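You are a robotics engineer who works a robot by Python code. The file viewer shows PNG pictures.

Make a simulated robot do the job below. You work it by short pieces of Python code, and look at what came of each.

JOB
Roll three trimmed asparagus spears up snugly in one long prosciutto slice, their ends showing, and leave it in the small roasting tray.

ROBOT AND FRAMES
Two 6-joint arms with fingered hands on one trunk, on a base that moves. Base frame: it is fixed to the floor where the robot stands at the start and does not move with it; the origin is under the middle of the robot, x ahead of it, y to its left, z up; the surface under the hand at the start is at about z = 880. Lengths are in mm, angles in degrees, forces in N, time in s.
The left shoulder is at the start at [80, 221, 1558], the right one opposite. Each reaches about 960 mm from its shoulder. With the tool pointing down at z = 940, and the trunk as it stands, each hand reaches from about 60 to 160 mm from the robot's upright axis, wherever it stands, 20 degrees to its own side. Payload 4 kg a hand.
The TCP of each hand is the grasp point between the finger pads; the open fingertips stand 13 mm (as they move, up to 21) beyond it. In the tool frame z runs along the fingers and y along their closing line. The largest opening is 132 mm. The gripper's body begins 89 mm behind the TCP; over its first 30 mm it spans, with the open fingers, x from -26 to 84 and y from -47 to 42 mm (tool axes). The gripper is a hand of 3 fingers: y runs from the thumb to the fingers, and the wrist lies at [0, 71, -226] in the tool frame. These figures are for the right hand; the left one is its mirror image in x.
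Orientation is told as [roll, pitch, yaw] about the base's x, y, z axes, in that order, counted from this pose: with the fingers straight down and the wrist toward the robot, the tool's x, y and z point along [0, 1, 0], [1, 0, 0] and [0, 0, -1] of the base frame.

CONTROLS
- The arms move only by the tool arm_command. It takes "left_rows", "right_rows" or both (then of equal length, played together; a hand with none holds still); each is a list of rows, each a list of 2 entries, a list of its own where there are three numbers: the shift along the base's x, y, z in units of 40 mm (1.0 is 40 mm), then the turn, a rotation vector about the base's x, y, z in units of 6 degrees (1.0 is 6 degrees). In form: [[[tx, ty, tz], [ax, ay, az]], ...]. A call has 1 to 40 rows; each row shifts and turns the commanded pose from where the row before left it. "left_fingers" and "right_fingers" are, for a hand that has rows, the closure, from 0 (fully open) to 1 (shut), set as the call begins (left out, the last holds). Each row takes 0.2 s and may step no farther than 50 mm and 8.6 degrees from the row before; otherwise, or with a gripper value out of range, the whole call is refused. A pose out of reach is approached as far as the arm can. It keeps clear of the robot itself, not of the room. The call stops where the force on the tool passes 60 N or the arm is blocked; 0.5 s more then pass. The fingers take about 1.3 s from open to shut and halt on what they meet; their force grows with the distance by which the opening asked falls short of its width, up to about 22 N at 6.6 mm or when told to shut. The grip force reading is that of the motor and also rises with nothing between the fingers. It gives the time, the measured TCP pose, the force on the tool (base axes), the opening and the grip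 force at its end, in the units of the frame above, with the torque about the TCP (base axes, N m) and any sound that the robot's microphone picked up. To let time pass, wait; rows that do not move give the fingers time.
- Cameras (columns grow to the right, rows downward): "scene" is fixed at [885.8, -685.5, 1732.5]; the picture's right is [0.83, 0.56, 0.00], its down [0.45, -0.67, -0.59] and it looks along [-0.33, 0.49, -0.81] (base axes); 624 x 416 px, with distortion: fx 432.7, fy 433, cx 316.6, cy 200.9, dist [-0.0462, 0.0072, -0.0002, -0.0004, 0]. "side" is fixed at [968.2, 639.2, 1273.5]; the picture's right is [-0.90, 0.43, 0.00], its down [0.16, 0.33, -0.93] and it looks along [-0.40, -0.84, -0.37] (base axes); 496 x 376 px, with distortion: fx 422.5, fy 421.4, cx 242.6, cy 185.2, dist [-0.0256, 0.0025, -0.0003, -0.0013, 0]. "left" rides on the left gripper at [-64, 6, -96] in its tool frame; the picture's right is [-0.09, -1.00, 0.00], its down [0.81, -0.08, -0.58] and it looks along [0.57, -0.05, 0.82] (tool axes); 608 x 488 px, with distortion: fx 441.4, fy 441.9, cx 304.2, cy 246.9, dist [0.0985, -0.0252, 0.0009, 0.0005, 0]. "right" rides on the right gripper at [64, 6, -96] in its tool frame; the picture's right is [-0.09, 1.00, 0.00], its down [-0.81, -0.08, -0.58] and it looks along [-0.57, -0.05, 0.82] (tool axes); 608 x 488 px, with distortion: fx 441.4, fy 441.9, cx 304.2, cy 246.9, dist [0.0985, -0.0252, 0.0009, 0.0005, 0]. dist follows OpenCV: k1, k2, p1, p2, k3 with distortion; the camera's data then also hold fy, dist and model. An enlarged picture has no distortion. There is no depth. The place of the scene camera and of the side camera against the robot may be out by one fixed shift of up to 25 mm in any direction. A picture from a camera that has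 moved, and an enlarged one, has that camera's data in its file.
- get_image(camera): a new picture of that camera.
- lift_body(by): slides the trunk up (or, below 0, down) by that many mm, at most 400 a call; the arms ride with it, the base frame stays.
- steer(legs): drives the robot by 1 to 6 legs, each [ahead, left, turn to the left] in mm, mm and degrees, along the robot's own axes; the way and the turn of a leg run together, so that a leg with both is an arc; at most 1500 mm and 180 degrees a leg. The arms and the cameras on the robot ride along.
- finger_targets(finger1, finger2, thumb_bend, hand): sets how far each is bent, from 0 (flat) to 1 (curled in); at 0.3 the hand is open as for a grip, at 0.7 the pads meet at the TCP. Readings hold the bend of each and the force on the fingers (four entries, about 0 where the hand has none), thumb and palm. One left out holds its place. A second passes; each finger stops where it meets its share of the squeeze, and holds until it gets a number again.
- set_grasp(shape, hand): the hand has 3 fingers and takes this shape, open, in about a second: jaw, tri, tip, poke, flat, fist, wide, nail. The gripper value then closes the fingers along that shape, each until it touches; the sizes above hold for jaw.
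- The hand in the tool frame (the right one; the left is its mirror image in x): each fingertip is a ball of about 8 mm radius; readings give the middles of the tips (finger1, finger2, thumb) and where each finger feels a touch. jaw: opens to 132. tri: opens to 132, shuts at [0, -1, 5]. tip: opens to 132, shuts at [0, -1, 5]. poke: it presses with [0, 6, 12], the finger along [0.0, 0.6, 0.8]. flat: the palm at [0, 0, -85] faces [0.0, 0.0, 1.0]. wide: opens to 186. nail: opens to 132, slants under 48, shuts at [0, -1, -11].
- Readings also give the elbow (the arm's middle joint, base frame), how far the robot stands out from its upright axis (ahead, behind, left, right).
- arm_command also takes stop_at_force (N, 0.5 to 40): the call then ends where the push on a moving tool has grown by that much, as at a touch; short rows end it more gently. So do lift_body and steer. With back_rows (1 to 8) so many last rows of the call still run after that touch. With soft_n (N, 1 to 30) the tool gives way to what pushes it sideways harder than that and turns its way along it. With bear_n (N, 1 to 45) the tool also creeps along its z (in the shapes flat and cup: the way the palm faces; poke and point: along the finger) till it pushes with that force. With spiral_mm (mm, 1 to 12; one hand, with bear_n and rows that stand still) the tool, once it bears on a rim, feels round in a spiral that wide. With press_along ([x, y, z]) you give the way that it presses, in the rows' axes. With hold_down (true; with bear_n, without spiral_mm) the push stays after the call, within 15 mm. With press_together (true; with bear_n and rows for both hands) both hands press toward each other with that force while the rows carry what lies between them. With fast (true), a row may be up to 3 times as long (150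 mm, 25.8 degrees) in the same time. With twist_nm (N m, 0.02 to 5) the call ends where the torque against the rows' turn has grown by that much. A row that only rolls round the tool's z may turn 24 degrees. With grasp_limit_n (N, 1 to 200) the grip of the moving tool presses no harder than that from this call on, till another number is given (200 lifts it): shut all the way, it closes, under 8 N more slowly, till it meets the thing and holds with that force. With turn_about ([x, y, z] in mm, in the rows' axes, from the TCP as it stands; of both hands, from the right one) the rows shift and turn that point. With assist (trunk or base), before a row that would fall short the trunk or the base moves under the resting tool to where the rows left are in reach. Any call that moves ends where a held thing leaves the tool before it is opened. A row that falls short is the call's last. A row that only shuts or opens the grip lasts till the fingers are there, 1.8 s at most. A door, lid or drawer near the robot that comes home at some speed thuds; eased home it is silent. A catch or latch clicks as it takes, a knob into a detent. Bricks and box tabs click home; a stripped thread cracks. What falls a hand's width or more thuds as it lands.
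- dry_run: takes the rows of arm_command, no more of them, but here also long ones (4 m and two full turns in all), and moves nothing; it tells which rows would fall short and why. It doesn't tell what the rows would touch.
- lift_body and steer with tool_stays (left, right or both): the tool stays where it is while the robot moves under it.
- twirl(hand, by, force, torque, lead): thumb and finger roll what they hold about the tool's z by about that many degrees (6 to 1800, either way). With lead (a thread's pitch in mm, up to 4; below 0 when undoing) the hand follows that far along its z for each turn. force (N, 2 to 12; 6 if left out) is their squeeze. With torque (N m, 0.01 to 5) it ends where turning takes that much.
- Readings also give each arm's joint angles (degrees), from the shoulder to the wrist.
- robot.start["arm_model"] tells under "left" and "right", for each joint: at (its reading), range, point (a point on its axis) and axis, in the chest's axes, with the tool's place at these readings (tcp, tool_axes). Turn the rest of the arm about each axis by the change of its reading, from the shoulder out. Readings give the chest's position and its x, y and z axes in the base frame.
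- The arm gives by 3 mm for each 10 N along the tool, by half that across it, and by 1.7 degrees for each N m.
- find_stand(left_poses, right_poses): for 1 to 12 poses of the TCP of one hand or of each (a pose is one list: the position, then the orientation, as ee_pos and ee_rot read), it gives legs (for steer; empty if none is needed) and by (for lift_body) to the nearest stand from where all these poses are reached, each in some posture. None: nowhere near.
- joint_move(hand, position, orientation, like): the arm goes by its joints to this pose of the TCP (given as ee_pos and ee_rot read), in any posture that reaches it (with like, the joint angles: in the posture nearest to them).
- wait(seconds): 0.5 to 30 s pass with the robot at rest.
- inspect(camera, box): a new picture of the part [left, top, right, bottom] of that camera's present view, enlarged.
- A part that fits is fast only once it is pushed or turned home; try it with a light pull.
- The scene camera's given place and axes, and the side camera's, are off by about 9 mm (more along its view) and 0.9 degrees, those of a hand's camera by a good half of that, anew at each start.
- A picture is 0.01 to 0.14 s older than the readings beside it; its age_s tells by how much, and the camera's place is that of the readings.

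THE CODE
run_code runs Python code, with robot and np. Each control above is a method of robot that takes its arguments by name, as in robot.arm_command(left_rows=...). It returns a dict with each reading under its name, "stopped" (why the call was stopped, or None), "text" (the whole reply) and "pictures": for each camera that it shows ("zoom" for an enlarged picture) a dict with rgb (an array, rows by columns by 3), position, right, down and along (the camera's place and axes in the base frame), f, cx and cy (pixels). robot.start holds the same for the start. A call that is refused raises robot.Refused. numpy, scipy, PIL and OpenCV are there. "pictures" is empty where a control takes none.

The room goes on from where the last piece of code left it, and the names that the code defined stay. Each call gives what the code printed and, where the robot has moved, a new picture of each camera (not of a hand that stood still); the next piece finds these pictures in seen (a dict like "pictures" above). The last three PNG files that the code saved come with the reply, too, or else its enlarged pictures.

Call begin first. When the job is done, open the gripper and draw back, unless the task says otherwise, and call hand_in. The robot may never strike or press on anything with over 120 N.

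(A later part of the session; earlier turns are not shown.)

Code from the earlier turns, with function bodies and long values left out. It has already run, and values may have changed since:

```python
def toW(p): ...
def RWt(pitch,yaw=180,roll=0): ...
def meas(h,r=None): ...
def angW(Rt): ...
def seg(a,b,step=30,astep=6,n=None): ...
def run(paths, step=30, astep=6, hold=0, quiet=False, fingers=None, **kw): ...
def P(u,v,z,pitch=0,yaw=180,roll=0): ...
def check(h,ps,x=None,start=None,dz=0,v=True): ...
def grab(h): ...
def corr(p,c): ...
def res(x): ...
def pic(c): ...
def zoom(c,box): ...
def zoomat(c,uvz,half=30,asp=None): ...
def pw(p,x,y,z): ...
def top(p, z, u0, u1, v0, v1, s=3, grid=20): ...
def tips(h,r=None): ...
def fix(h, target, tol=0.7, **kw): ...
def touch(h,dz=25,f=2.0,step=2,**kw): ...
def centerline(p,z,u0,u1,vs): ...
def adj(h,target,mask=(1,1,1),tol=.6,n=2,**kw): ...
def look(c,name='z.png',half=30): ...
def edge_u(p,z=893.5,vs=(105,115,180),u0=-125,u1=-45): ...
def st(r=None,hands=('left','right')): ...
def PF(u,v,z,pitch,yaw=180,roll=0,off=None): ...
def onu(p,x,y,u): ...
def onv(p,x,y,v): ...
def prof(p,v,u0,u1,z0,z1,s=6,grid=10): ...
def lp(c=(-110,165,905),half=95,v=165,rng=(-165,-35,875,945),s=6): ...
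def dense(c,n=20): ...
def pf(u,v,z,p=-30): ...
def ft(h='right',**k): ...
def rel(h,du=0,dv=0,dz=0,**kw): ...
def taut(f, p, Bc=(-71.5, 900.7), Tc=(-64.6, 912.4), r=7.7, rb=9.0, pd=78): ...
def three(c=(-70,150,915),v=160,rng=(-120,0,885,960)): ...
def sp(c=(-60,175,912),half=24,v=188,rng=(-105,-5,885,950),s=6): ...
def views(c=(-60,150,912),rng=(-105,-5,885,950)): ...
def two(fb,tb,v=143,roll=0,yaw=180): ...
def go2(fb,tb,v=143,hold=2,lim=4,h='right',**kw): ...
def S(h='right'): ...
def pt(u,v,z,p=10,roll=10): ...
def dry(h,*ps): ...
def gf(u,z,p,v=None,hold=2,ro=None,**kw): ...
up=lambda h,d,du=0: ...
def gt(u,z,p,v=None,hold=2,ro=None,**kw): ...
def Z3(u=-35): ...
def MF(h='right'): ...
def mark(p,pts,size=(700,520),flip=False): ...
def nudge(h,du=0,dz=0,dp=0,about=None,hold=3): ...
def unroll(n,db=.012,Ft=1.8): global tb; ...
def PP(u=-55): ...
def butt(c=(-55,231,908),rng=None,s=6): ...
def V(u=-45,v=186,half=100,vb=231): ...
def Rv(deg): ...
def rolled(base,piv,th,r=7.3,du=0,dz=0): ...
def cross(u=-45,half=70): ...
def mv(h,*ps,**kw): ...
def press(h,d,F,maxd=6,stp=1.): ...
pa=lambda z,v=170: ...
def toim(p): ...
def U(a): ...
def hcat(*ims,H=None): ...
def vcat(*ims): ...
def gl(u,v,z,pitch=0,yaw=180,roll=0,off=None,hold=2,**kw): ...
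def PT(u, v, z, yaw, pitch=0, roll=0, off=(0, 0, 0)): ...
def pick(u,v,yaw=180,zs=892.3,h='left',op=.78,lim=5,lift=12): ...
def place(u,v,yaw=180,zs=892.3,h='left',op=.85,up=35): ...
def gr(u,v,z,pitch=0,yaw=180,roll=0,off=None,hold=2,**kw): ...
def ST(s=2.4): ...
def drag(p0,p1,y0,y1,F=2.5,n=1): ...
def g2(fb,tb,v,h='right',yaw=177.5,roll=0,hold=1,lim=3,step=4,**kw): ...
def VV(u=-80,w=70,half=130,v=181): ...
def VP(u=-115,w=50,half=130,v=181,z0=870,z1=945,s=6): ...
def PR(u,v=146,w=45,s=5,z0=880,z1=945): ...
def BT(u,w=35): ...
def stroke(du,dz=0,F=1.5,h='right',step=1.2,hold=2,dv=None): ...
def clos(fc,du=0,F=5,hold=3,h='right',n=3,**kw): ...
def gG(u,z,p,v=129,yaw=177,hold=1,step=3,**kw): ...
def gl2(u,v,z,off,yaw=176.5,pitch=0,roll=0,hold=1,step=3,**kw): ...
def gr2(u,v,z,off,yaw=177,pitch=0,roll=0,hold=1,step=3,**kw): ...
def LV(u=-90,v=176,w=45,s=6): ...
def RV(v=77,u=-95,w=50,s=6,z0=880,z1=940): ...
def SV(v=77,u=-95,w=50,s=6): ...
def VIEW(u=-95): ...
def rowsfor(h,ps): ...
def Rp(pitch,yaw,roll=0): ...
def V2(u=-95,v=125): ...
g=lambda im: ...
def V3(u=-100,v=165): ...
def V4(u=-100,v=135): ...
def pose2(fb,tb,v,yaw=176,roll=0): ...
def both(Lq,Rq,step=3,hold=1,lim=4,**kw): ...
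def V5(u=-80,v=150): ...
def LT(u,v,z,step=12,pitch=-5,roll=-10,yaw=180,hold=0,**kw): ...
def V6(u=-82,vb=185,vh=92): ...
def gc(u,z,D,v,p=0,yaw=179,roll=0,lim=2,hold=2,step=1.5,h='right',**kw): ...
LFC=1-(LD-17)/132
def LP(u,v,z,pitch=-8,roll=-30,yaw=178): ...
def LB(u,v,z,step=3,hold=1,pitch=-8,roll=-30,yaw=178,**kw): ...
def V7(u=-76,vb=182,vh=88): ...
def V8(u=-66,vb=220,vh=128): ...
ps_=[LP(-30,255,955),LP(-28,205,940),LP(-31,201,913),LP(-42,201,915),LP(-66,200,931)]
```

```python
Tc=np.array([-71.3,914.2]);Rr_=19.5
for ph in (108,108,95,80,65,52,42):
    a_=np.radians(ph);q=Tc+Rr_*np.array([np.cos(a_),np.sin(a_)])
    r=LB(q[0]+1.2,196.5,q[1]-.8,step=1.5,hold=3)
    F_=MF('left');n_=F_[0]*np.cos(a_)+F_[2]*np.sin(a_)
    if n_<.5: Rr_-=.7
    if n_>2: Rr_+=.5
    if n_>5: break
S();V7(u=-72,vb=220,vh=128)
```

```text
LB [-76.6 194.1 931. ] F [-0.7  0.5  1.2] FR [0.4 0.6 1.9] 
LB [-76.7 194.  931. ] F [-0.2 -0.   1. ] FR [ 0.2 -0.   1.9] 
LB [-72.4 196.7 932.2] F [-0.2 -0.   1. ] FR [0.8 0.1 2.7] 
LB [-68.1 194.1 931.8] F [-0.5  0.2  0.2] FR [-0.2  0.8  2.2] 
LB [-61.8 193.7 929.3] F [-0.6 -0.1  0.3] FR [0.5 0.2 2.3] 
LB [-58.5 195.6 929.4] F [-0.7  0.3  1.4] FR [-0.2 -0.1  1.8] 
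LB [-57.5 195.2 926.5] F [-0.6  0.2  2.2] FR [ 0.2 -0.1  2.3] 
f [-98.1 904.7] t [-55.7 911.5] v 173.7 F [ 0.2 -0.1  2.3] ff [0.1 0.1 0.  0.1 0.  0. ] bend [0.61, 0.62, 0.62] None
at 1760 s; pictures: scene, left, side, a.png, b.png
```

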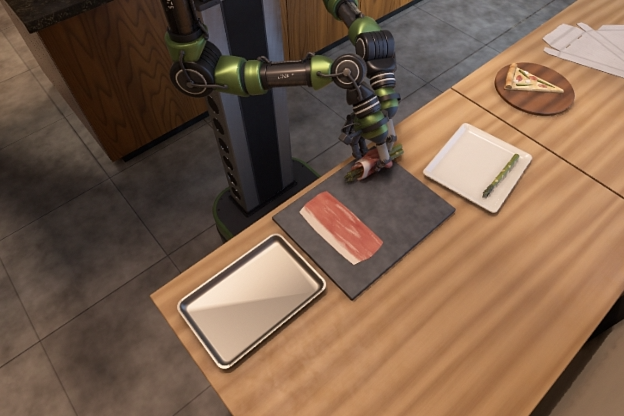

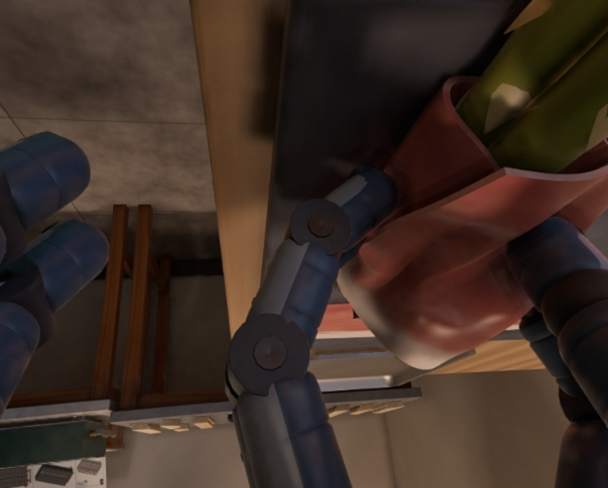

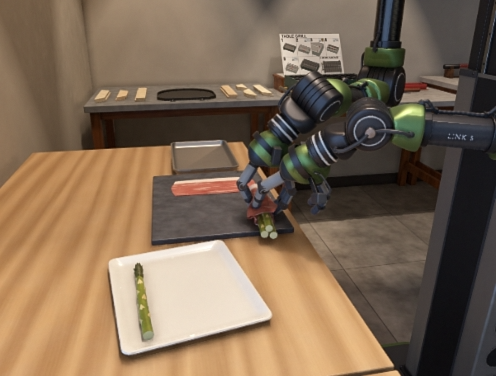

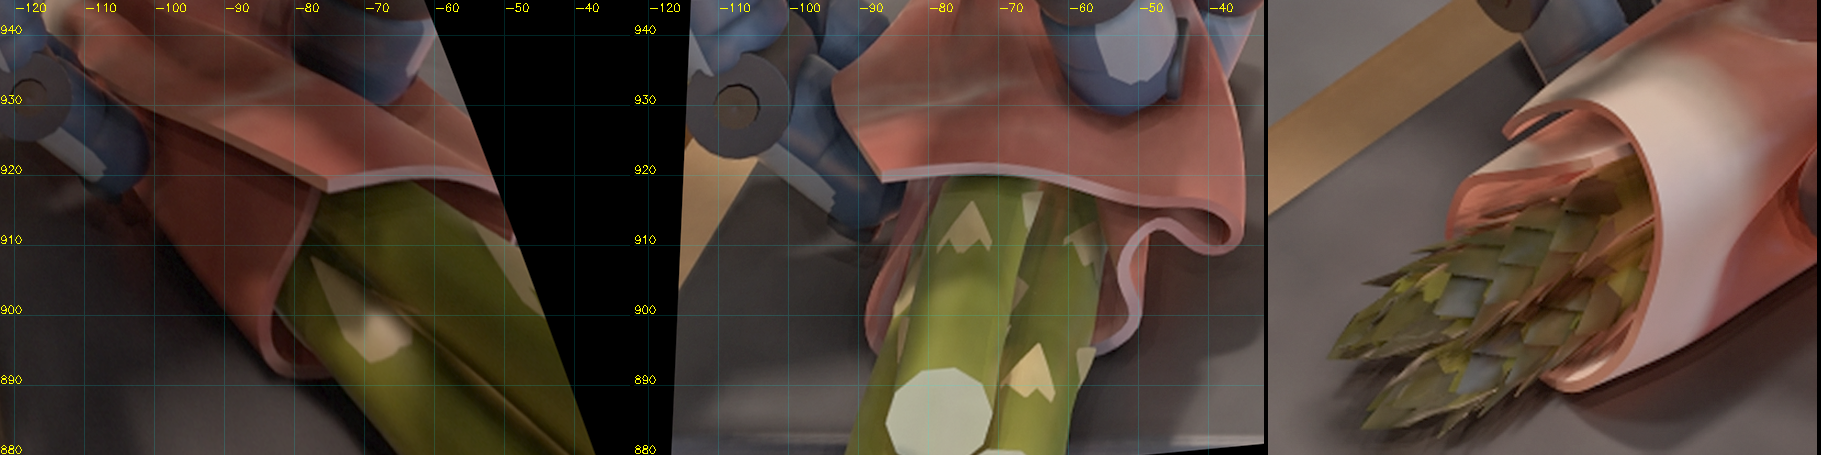

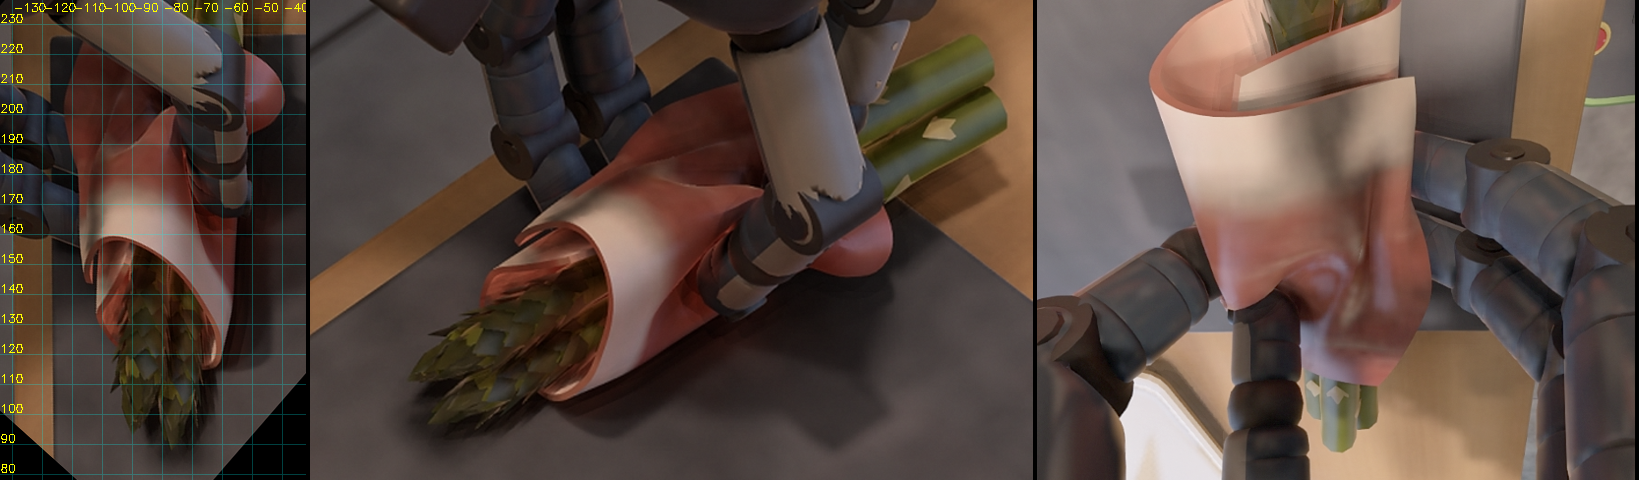

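```python
for q in [(-57,197,936),(-60,197,950),(-28,199,950),(-20,199,925),(-22,198,907)]:
    r=LB(*q,step=6,hold=0)
for q in [(-38,198,906.5),(-46,198,908),(-46,198,916),(-44,198,925),(-46,198,932.5)]:
    r=LB(*q,step=3,hold=1)
V7(u=-72,vb=220,vh=128)
```

```text
LB [-58.7 196.3 935.5] F [-0.  -0.6 -0.8] FR [0.5 0.6 2.8] 
LB [-60.4 196.2 948.5] F [ 0.5  0.6 -0.5] FR [ 0.2 -0.   1.7] 
LB [-28.7 197.9 949.7] F [-1.4 -0.4 -0.2] FR [-0.1 -0.   1.6] 
LB [-22.  198.4 924.8] F [ 0.3 -1.1 -0.3] FR [-0.7  0.4  2. ] 
LB [-24.3 197.1 909.2] F [-0.1  0.2  2.4] FR [ 0.4 -0.3  2.7] 
LB [-38.2 197.  907.6] F [ 0.1 -0.1 -0.2] FR [ 0.3 -0.6  2.2] 
LB [-47.  196.8 908.5] F [-0.   0.4  0. ] FR [-0.4  0.2  1.9] 
LB [-46.6 197.2 917.8] F [ 0.8 -0.7  0. ] FR [-0.4 -0.9  2.4] 
LB [-45.9 196.6 926.1] F [-0.5 -0.6 -0.9] FR [-1.1  1.   2.4] 
LB [-46.5 197.4 932.3] F [-0.2 -0.3  0. ] FR [ 0.1 -0.2  2.8]
at 1771 s; pictures: scene, left, side, a.png, b.png
```

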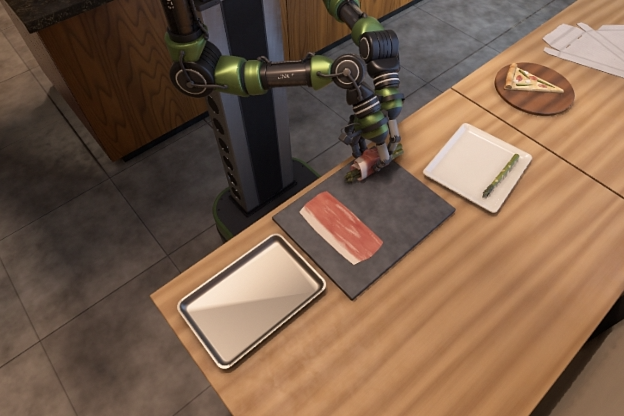

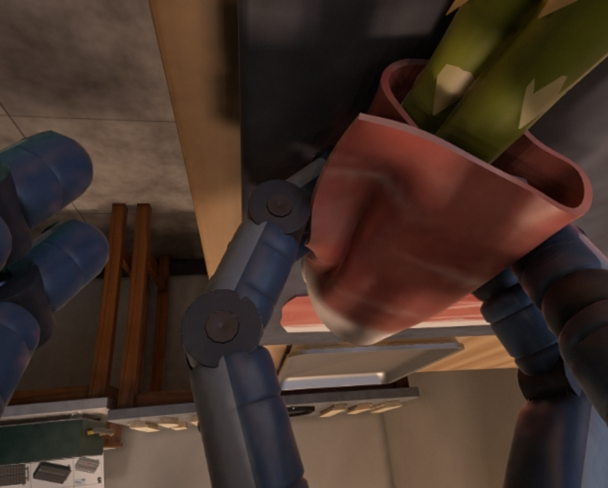

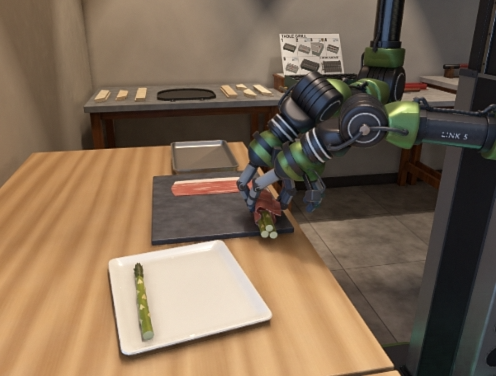

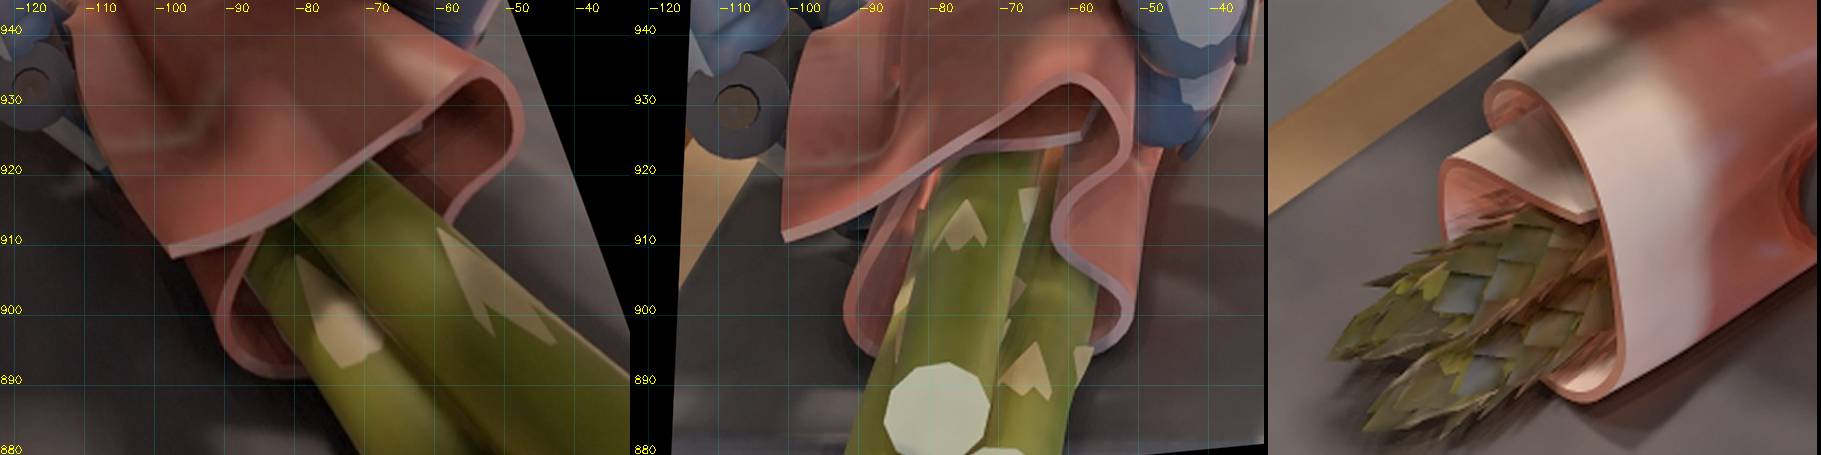

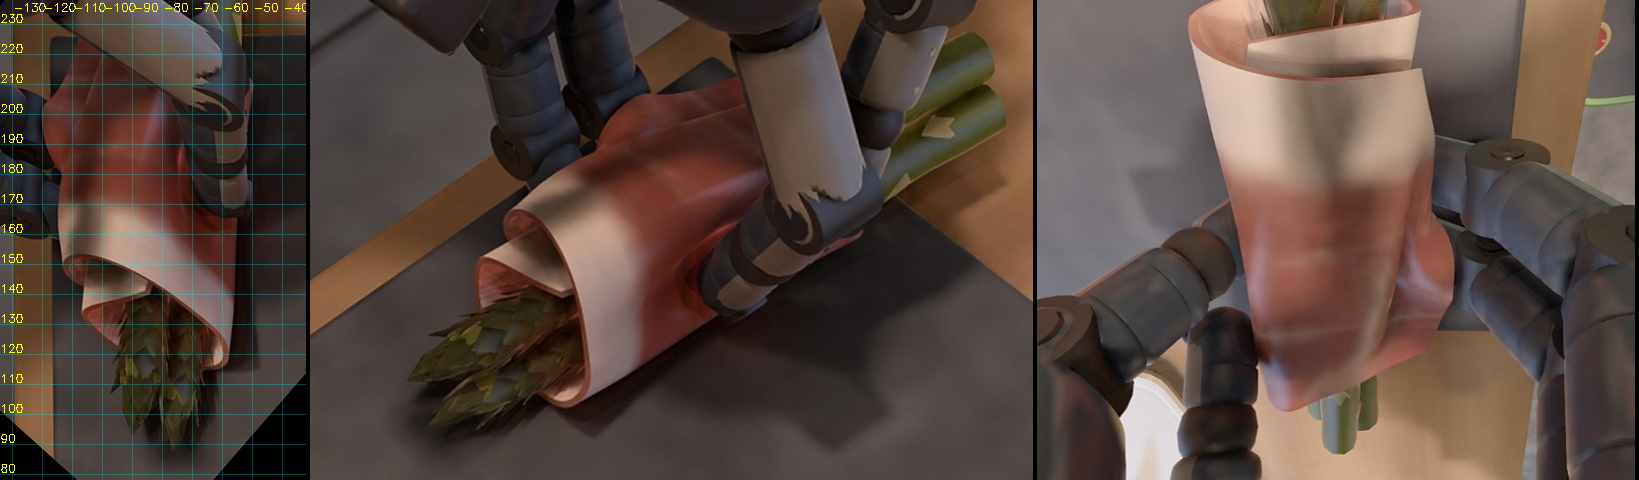

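```python
S('right');S('left');print(tips('right'));print(tips('left'))
V7()
```

```text
f [-98.  904.8] t [-55.7 911.5] v 173.7 F [ 0.1 -0.2  2.8] ff [0.  0.  0.  0.  0.  0.1] bend [0.61, 0.62, 0.62] None
f [-165.1  916.7] t [-46.5 932.3] v 197.4 F [-0.2 -0.3  0. ] ff [0.1 0.  0.1 0.1 0.  0. ] bend [0.39, 0.39, 0.38] None
[[-99.1 162.4 904.6]
 [-96.9 187.1 905.1]
 [-55.7 173.7 911.5]]
[[-164.4  201.3  911.2]
 [-165.7  182.2  922.3]
 [ -46.5  197.4  932.3]]
at 1771 s; pictures: a.png, b.png
```

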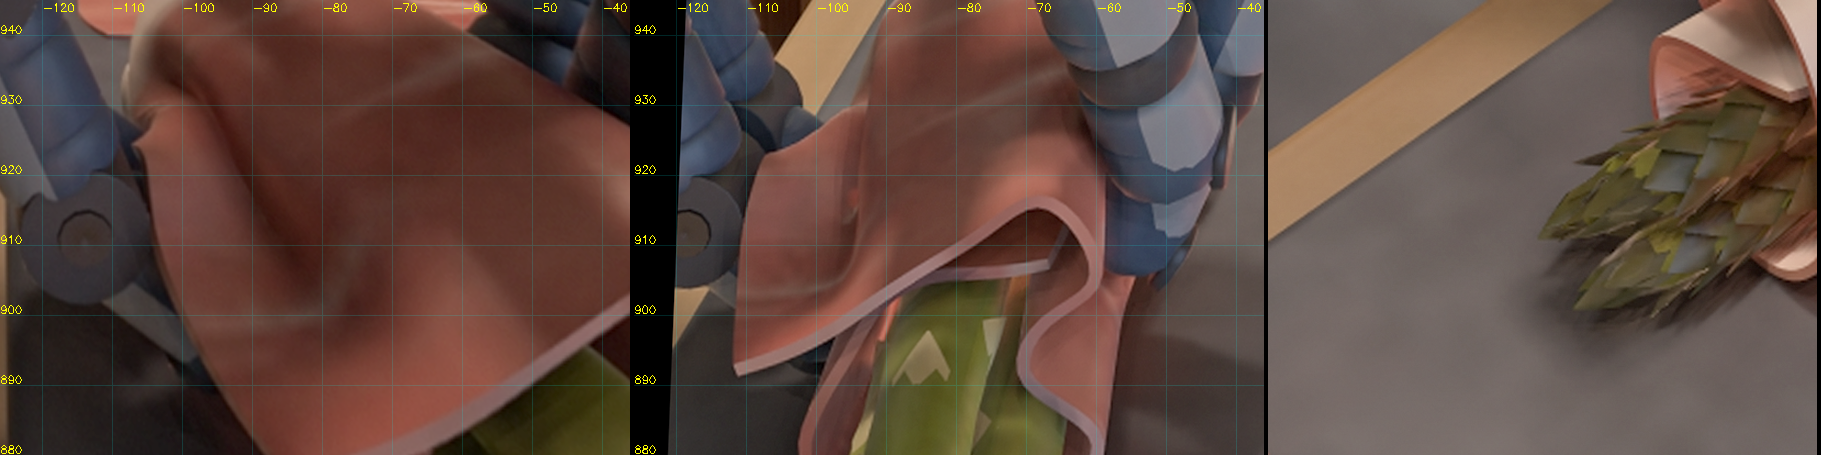

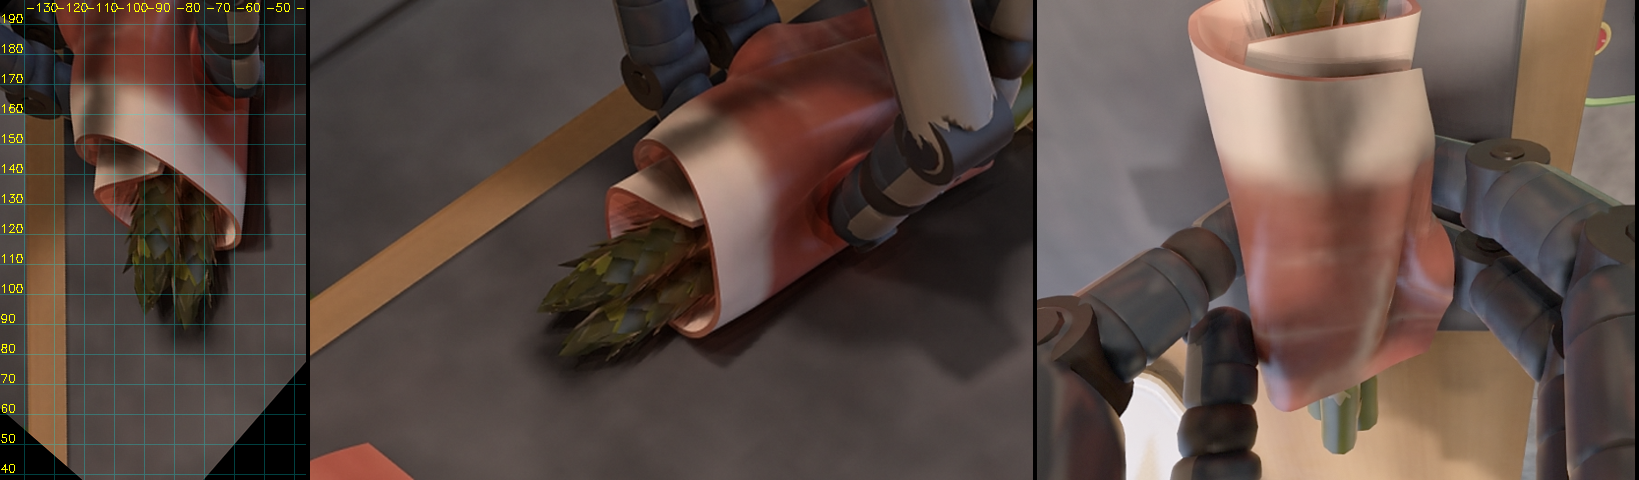

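```python
V7(-72,220,128)
```

```text
at 1771 s; pictures: a.png, b.png
```

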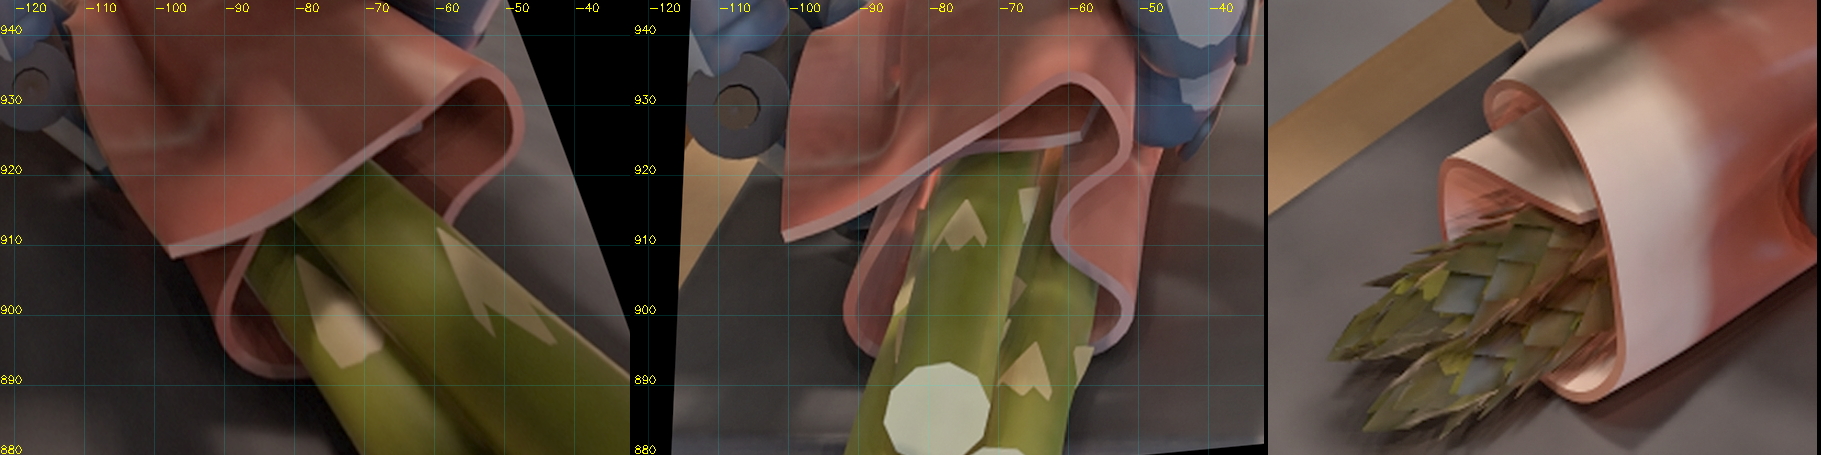

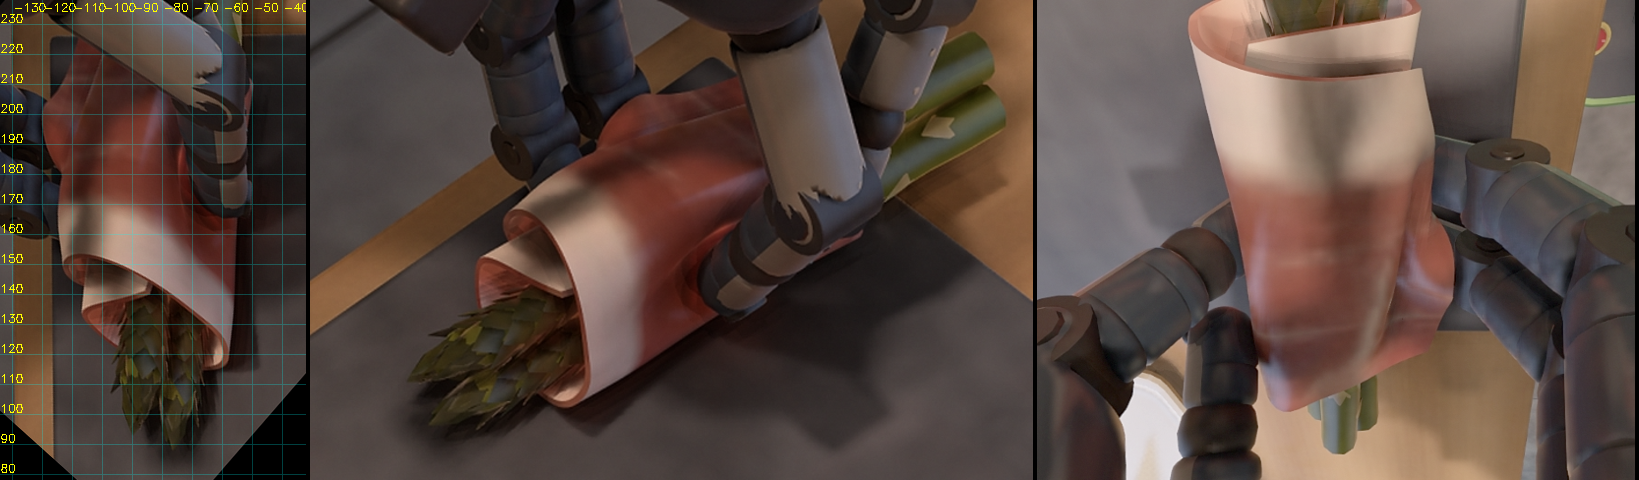

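```python
LB(-50,198,931.5,step=2,hold=0)
LB(-53.5,198,929,step=1.5,hold=2)
V7(-72,220,128)
```

```text
LB [-51.1 196.7 932.5] F [-0.6  0.7  0.3] FR [-0.1 -0.1  2. ] 
LB [-53.4 196.7 927.9] F [-0.1 -0.1  0.3] FR [-0.6  0.5  1.6]
at 1773 s; pictures: scene, left, side, a.png, b.png
```

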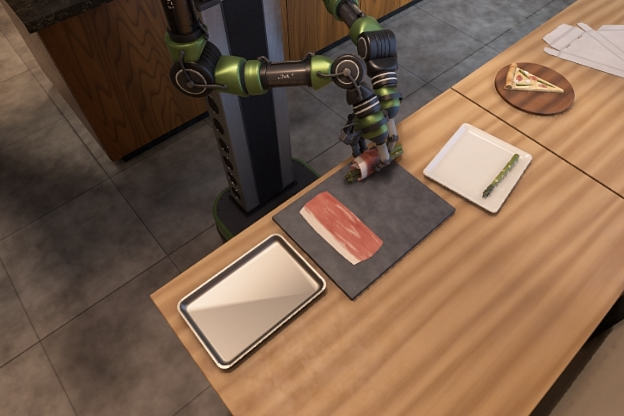

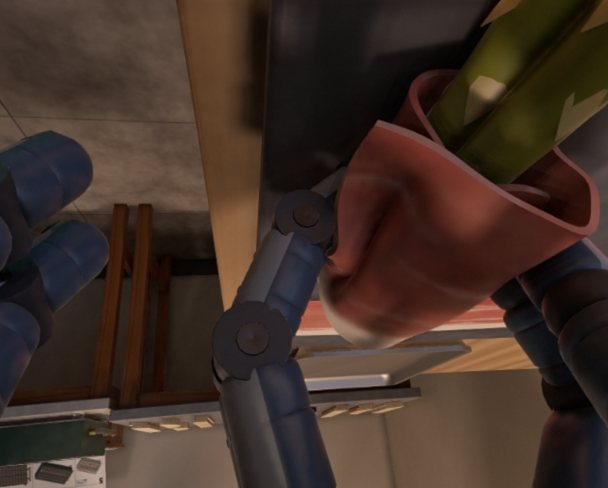

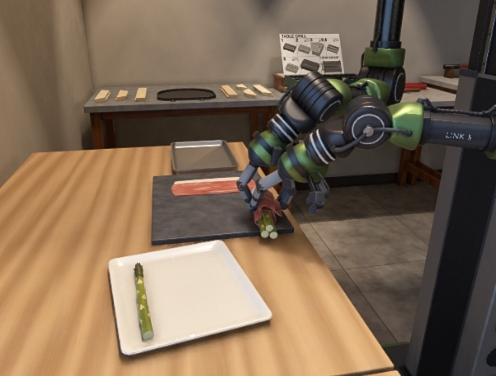

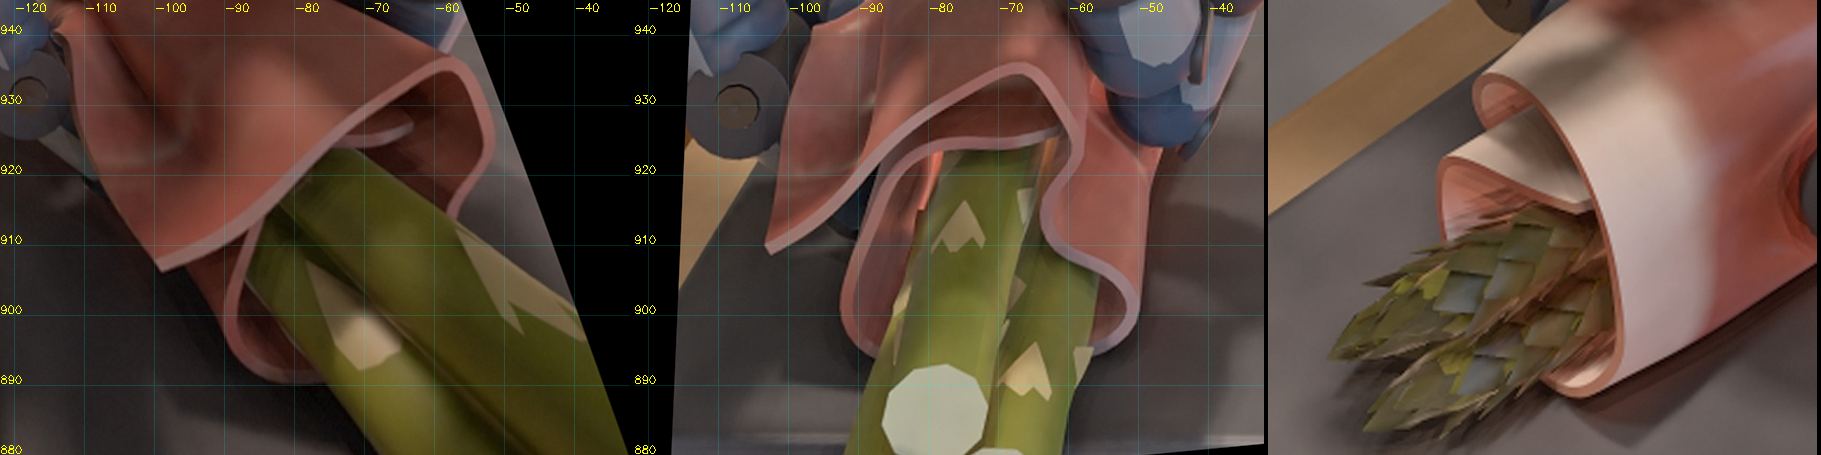

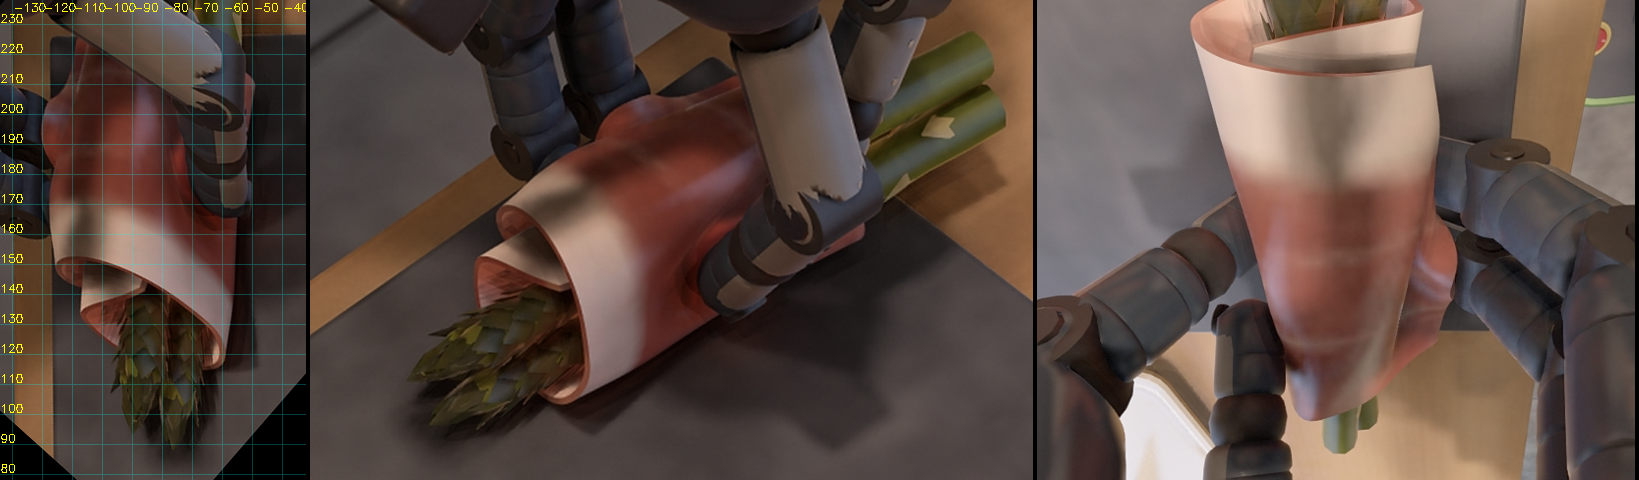

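```python
LB(-54,198,926,step=1.5,hold=0)
LB(-55.5,198,924.5,step=1,hold=2)
V7(-72,220,128)
```

```text
LB [-55.1 195.9 925.2] F [ 0.3 -0.2 -0.5] FR [-0.9  0.5  2. ] 
LB [-55.8 195.6 924.6] F [-0.2  0.2 -0.1] FR [-0.5  0.1  2.5]
at 1775 s; pictures: scene, left, side, a.png, b.png
```

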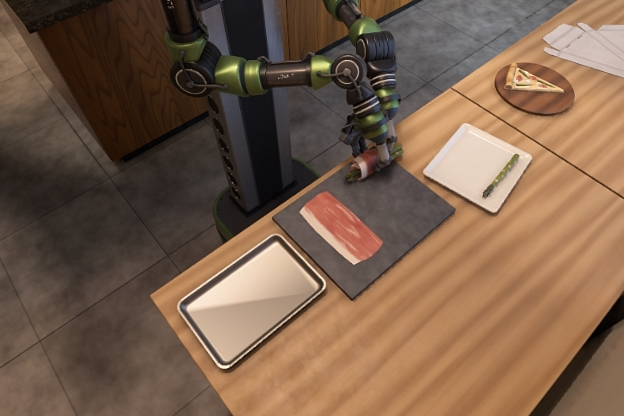

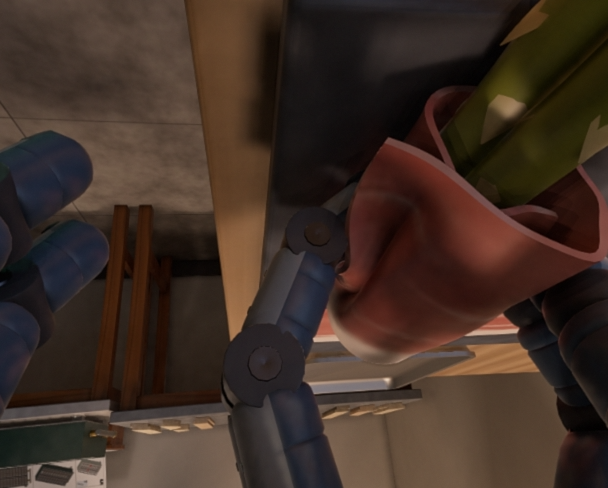

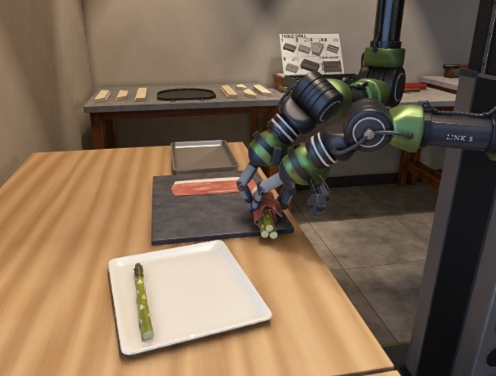

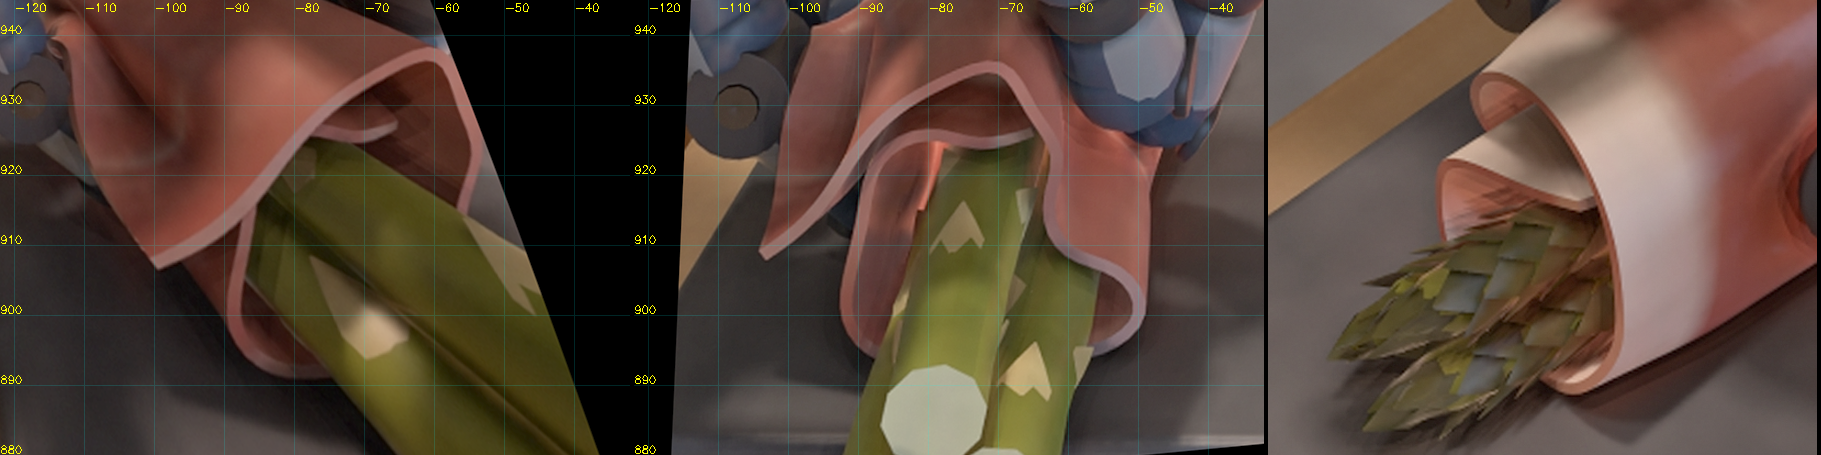

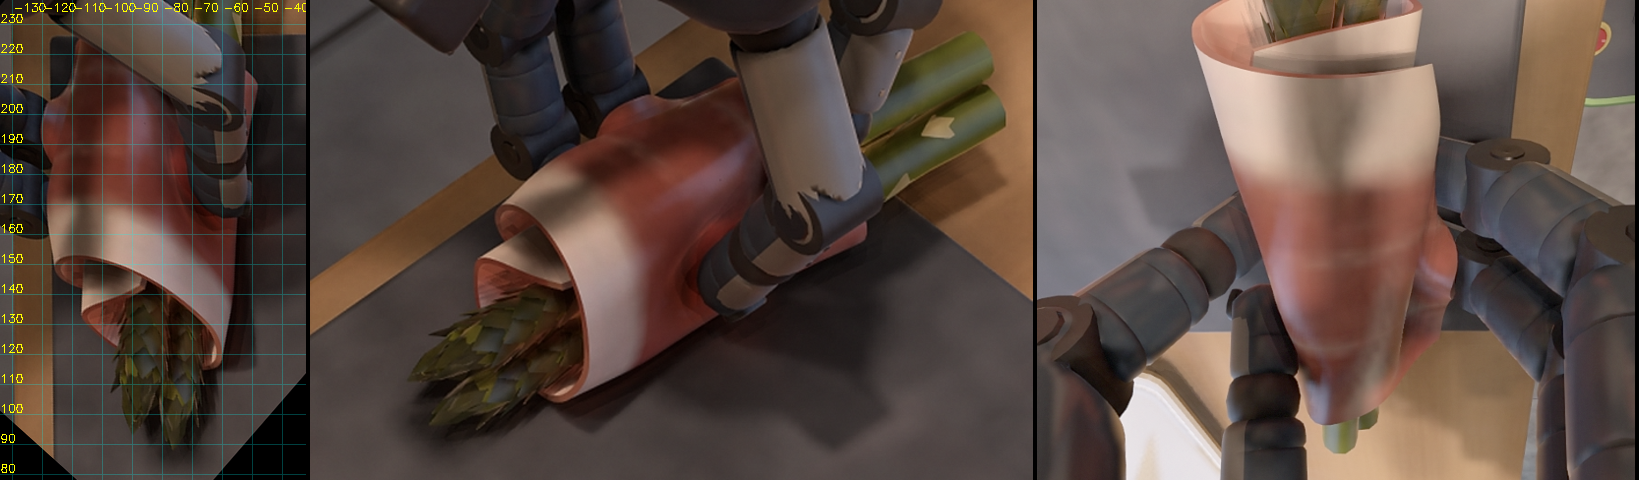

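```python
LB(-55,198.5,928,step=2,hold=0)
LB(-57,198.5,932,step=2,hold=0)
LB(-61,198.5,934,step=2,hold=2)
V7(-72,220,128)
```

```text
LB [-54.7 197.4 928.6] F [ 0.4  0.4 -0.5] FR [-0.8 -0.8  2.4] 
LB [-57.2 198.1 931.4] F [ 0.9 -0.2 -0.8] FR [-0.1 -0.2  2.7] 
LB [-61.7 197.1 934.1] F [0.6 0.2 0.2] FR [0.1 0.9 1.4]
at 1778 s; pictures: scene, left, side, a.png, b.png
```

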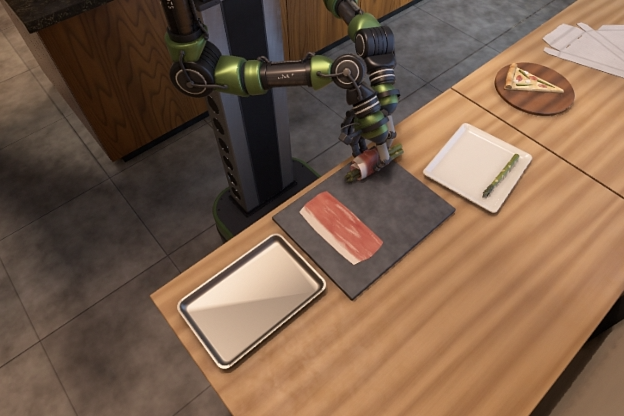

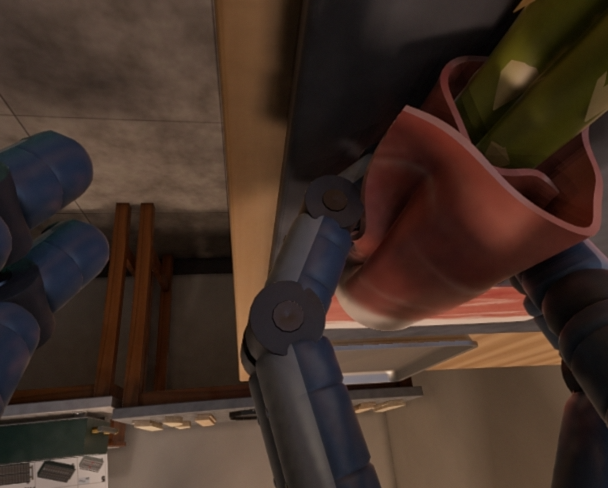

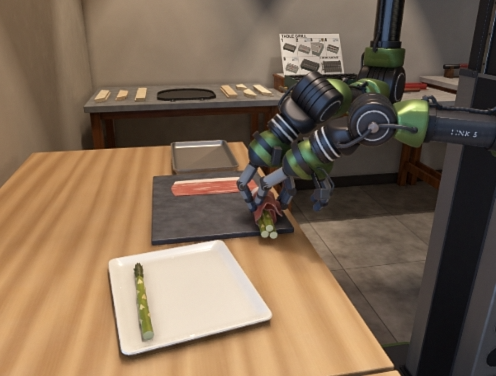

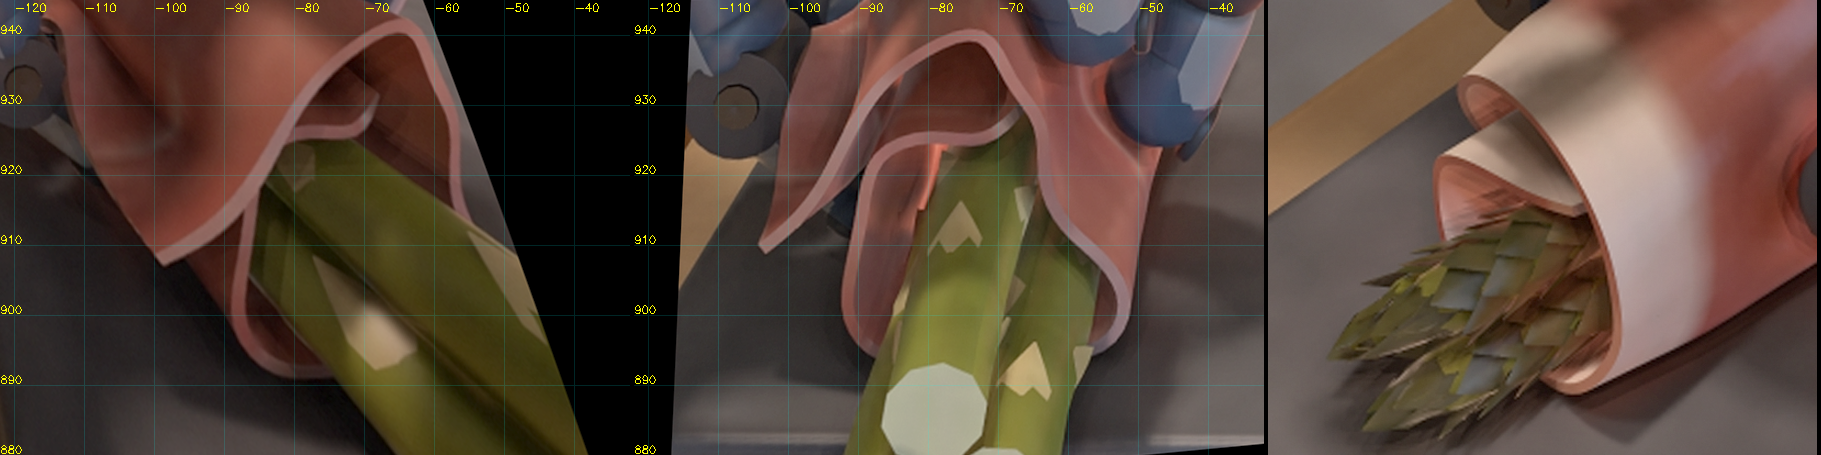

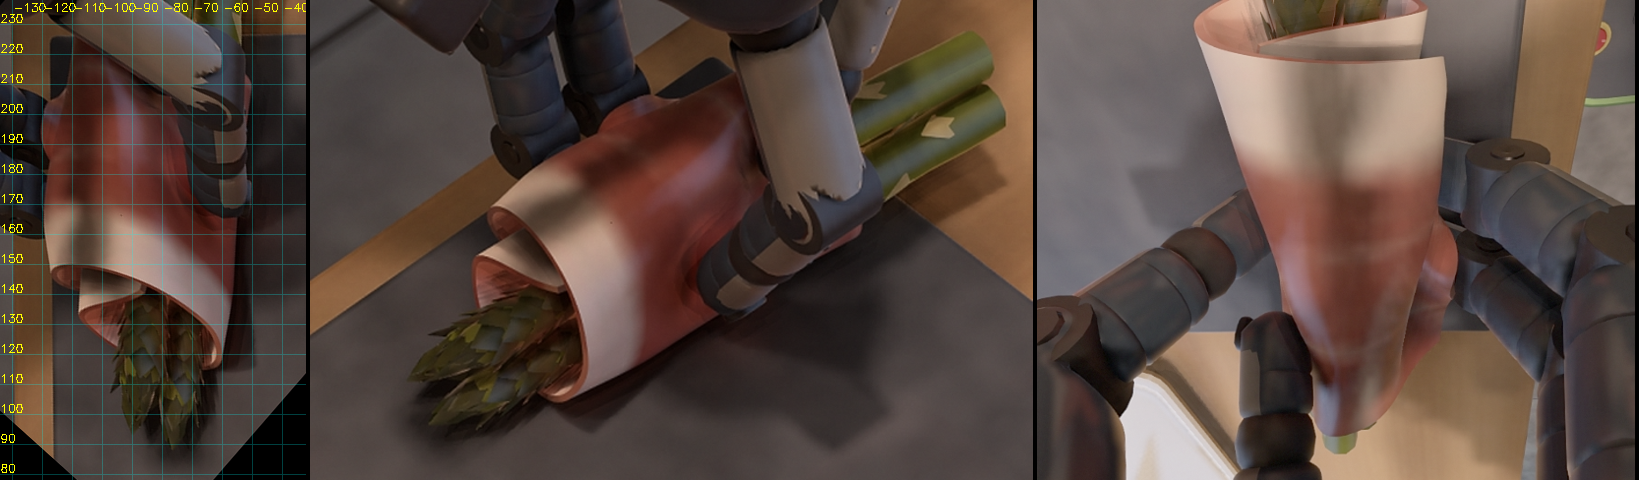

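```python
def gm(im,ga=0.55): return (255*(im/255.)**ga).astype(np.uint8)
a_=zoomat('side',(-72,212,925),14); b_=zoomat('left',(-72,212,926),70); c_=zoomat('right',(-75,135,925),90)
hcat(gm(a_['rgb']),gm(b_['rgb']),gm(c_['rgb'],.7),H=480).save('a.png')
```

```text
at 1778 s; pictures: a.png
```

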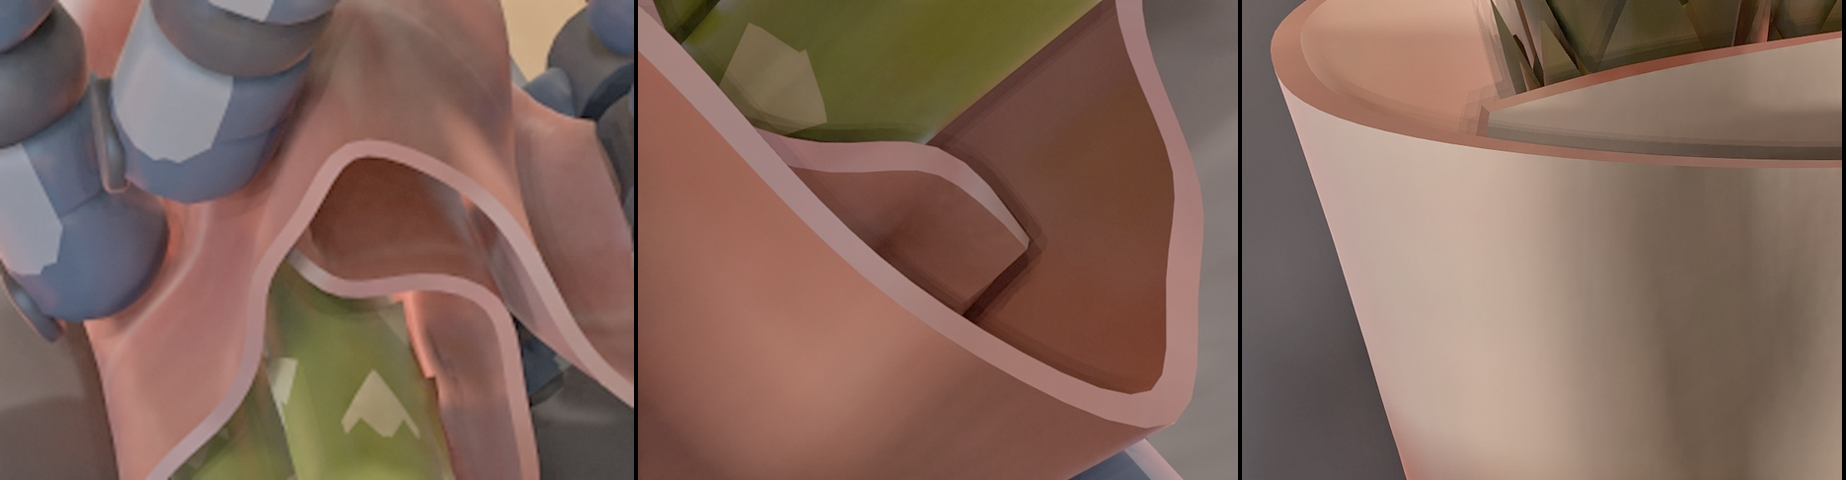

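```python
LB(-55,198.5,930,step=3,hold=0)
LB(-47,198.5,929,step=3,hold=0)
LB(-43,198.5,936,step=4,hold=0)
LB(-48,198.5,945,step=4,hold=3)
V7(-72,220,128)
```

```text
LB [-55.1 196.9 930.2] F [0.4 0.5 0.1] FR [-0.7  0.   2.1] 
LB [-47.  196.5 930.2] F [-0.2  0.9  0.4] FR [-0.9  0.1  2.8] 
LB [-44.1 197.7 936.6] F [-0.5 -0.6 -0.3] FR [-0.   0.5  1.1] 
LB [-49.9 196.2 946. ] F [-0.2  0.2  0.2] FR [-0.1 -0.2  2.8]
at 1782 s; pictures: scene, left, side, a.png, b.png
```

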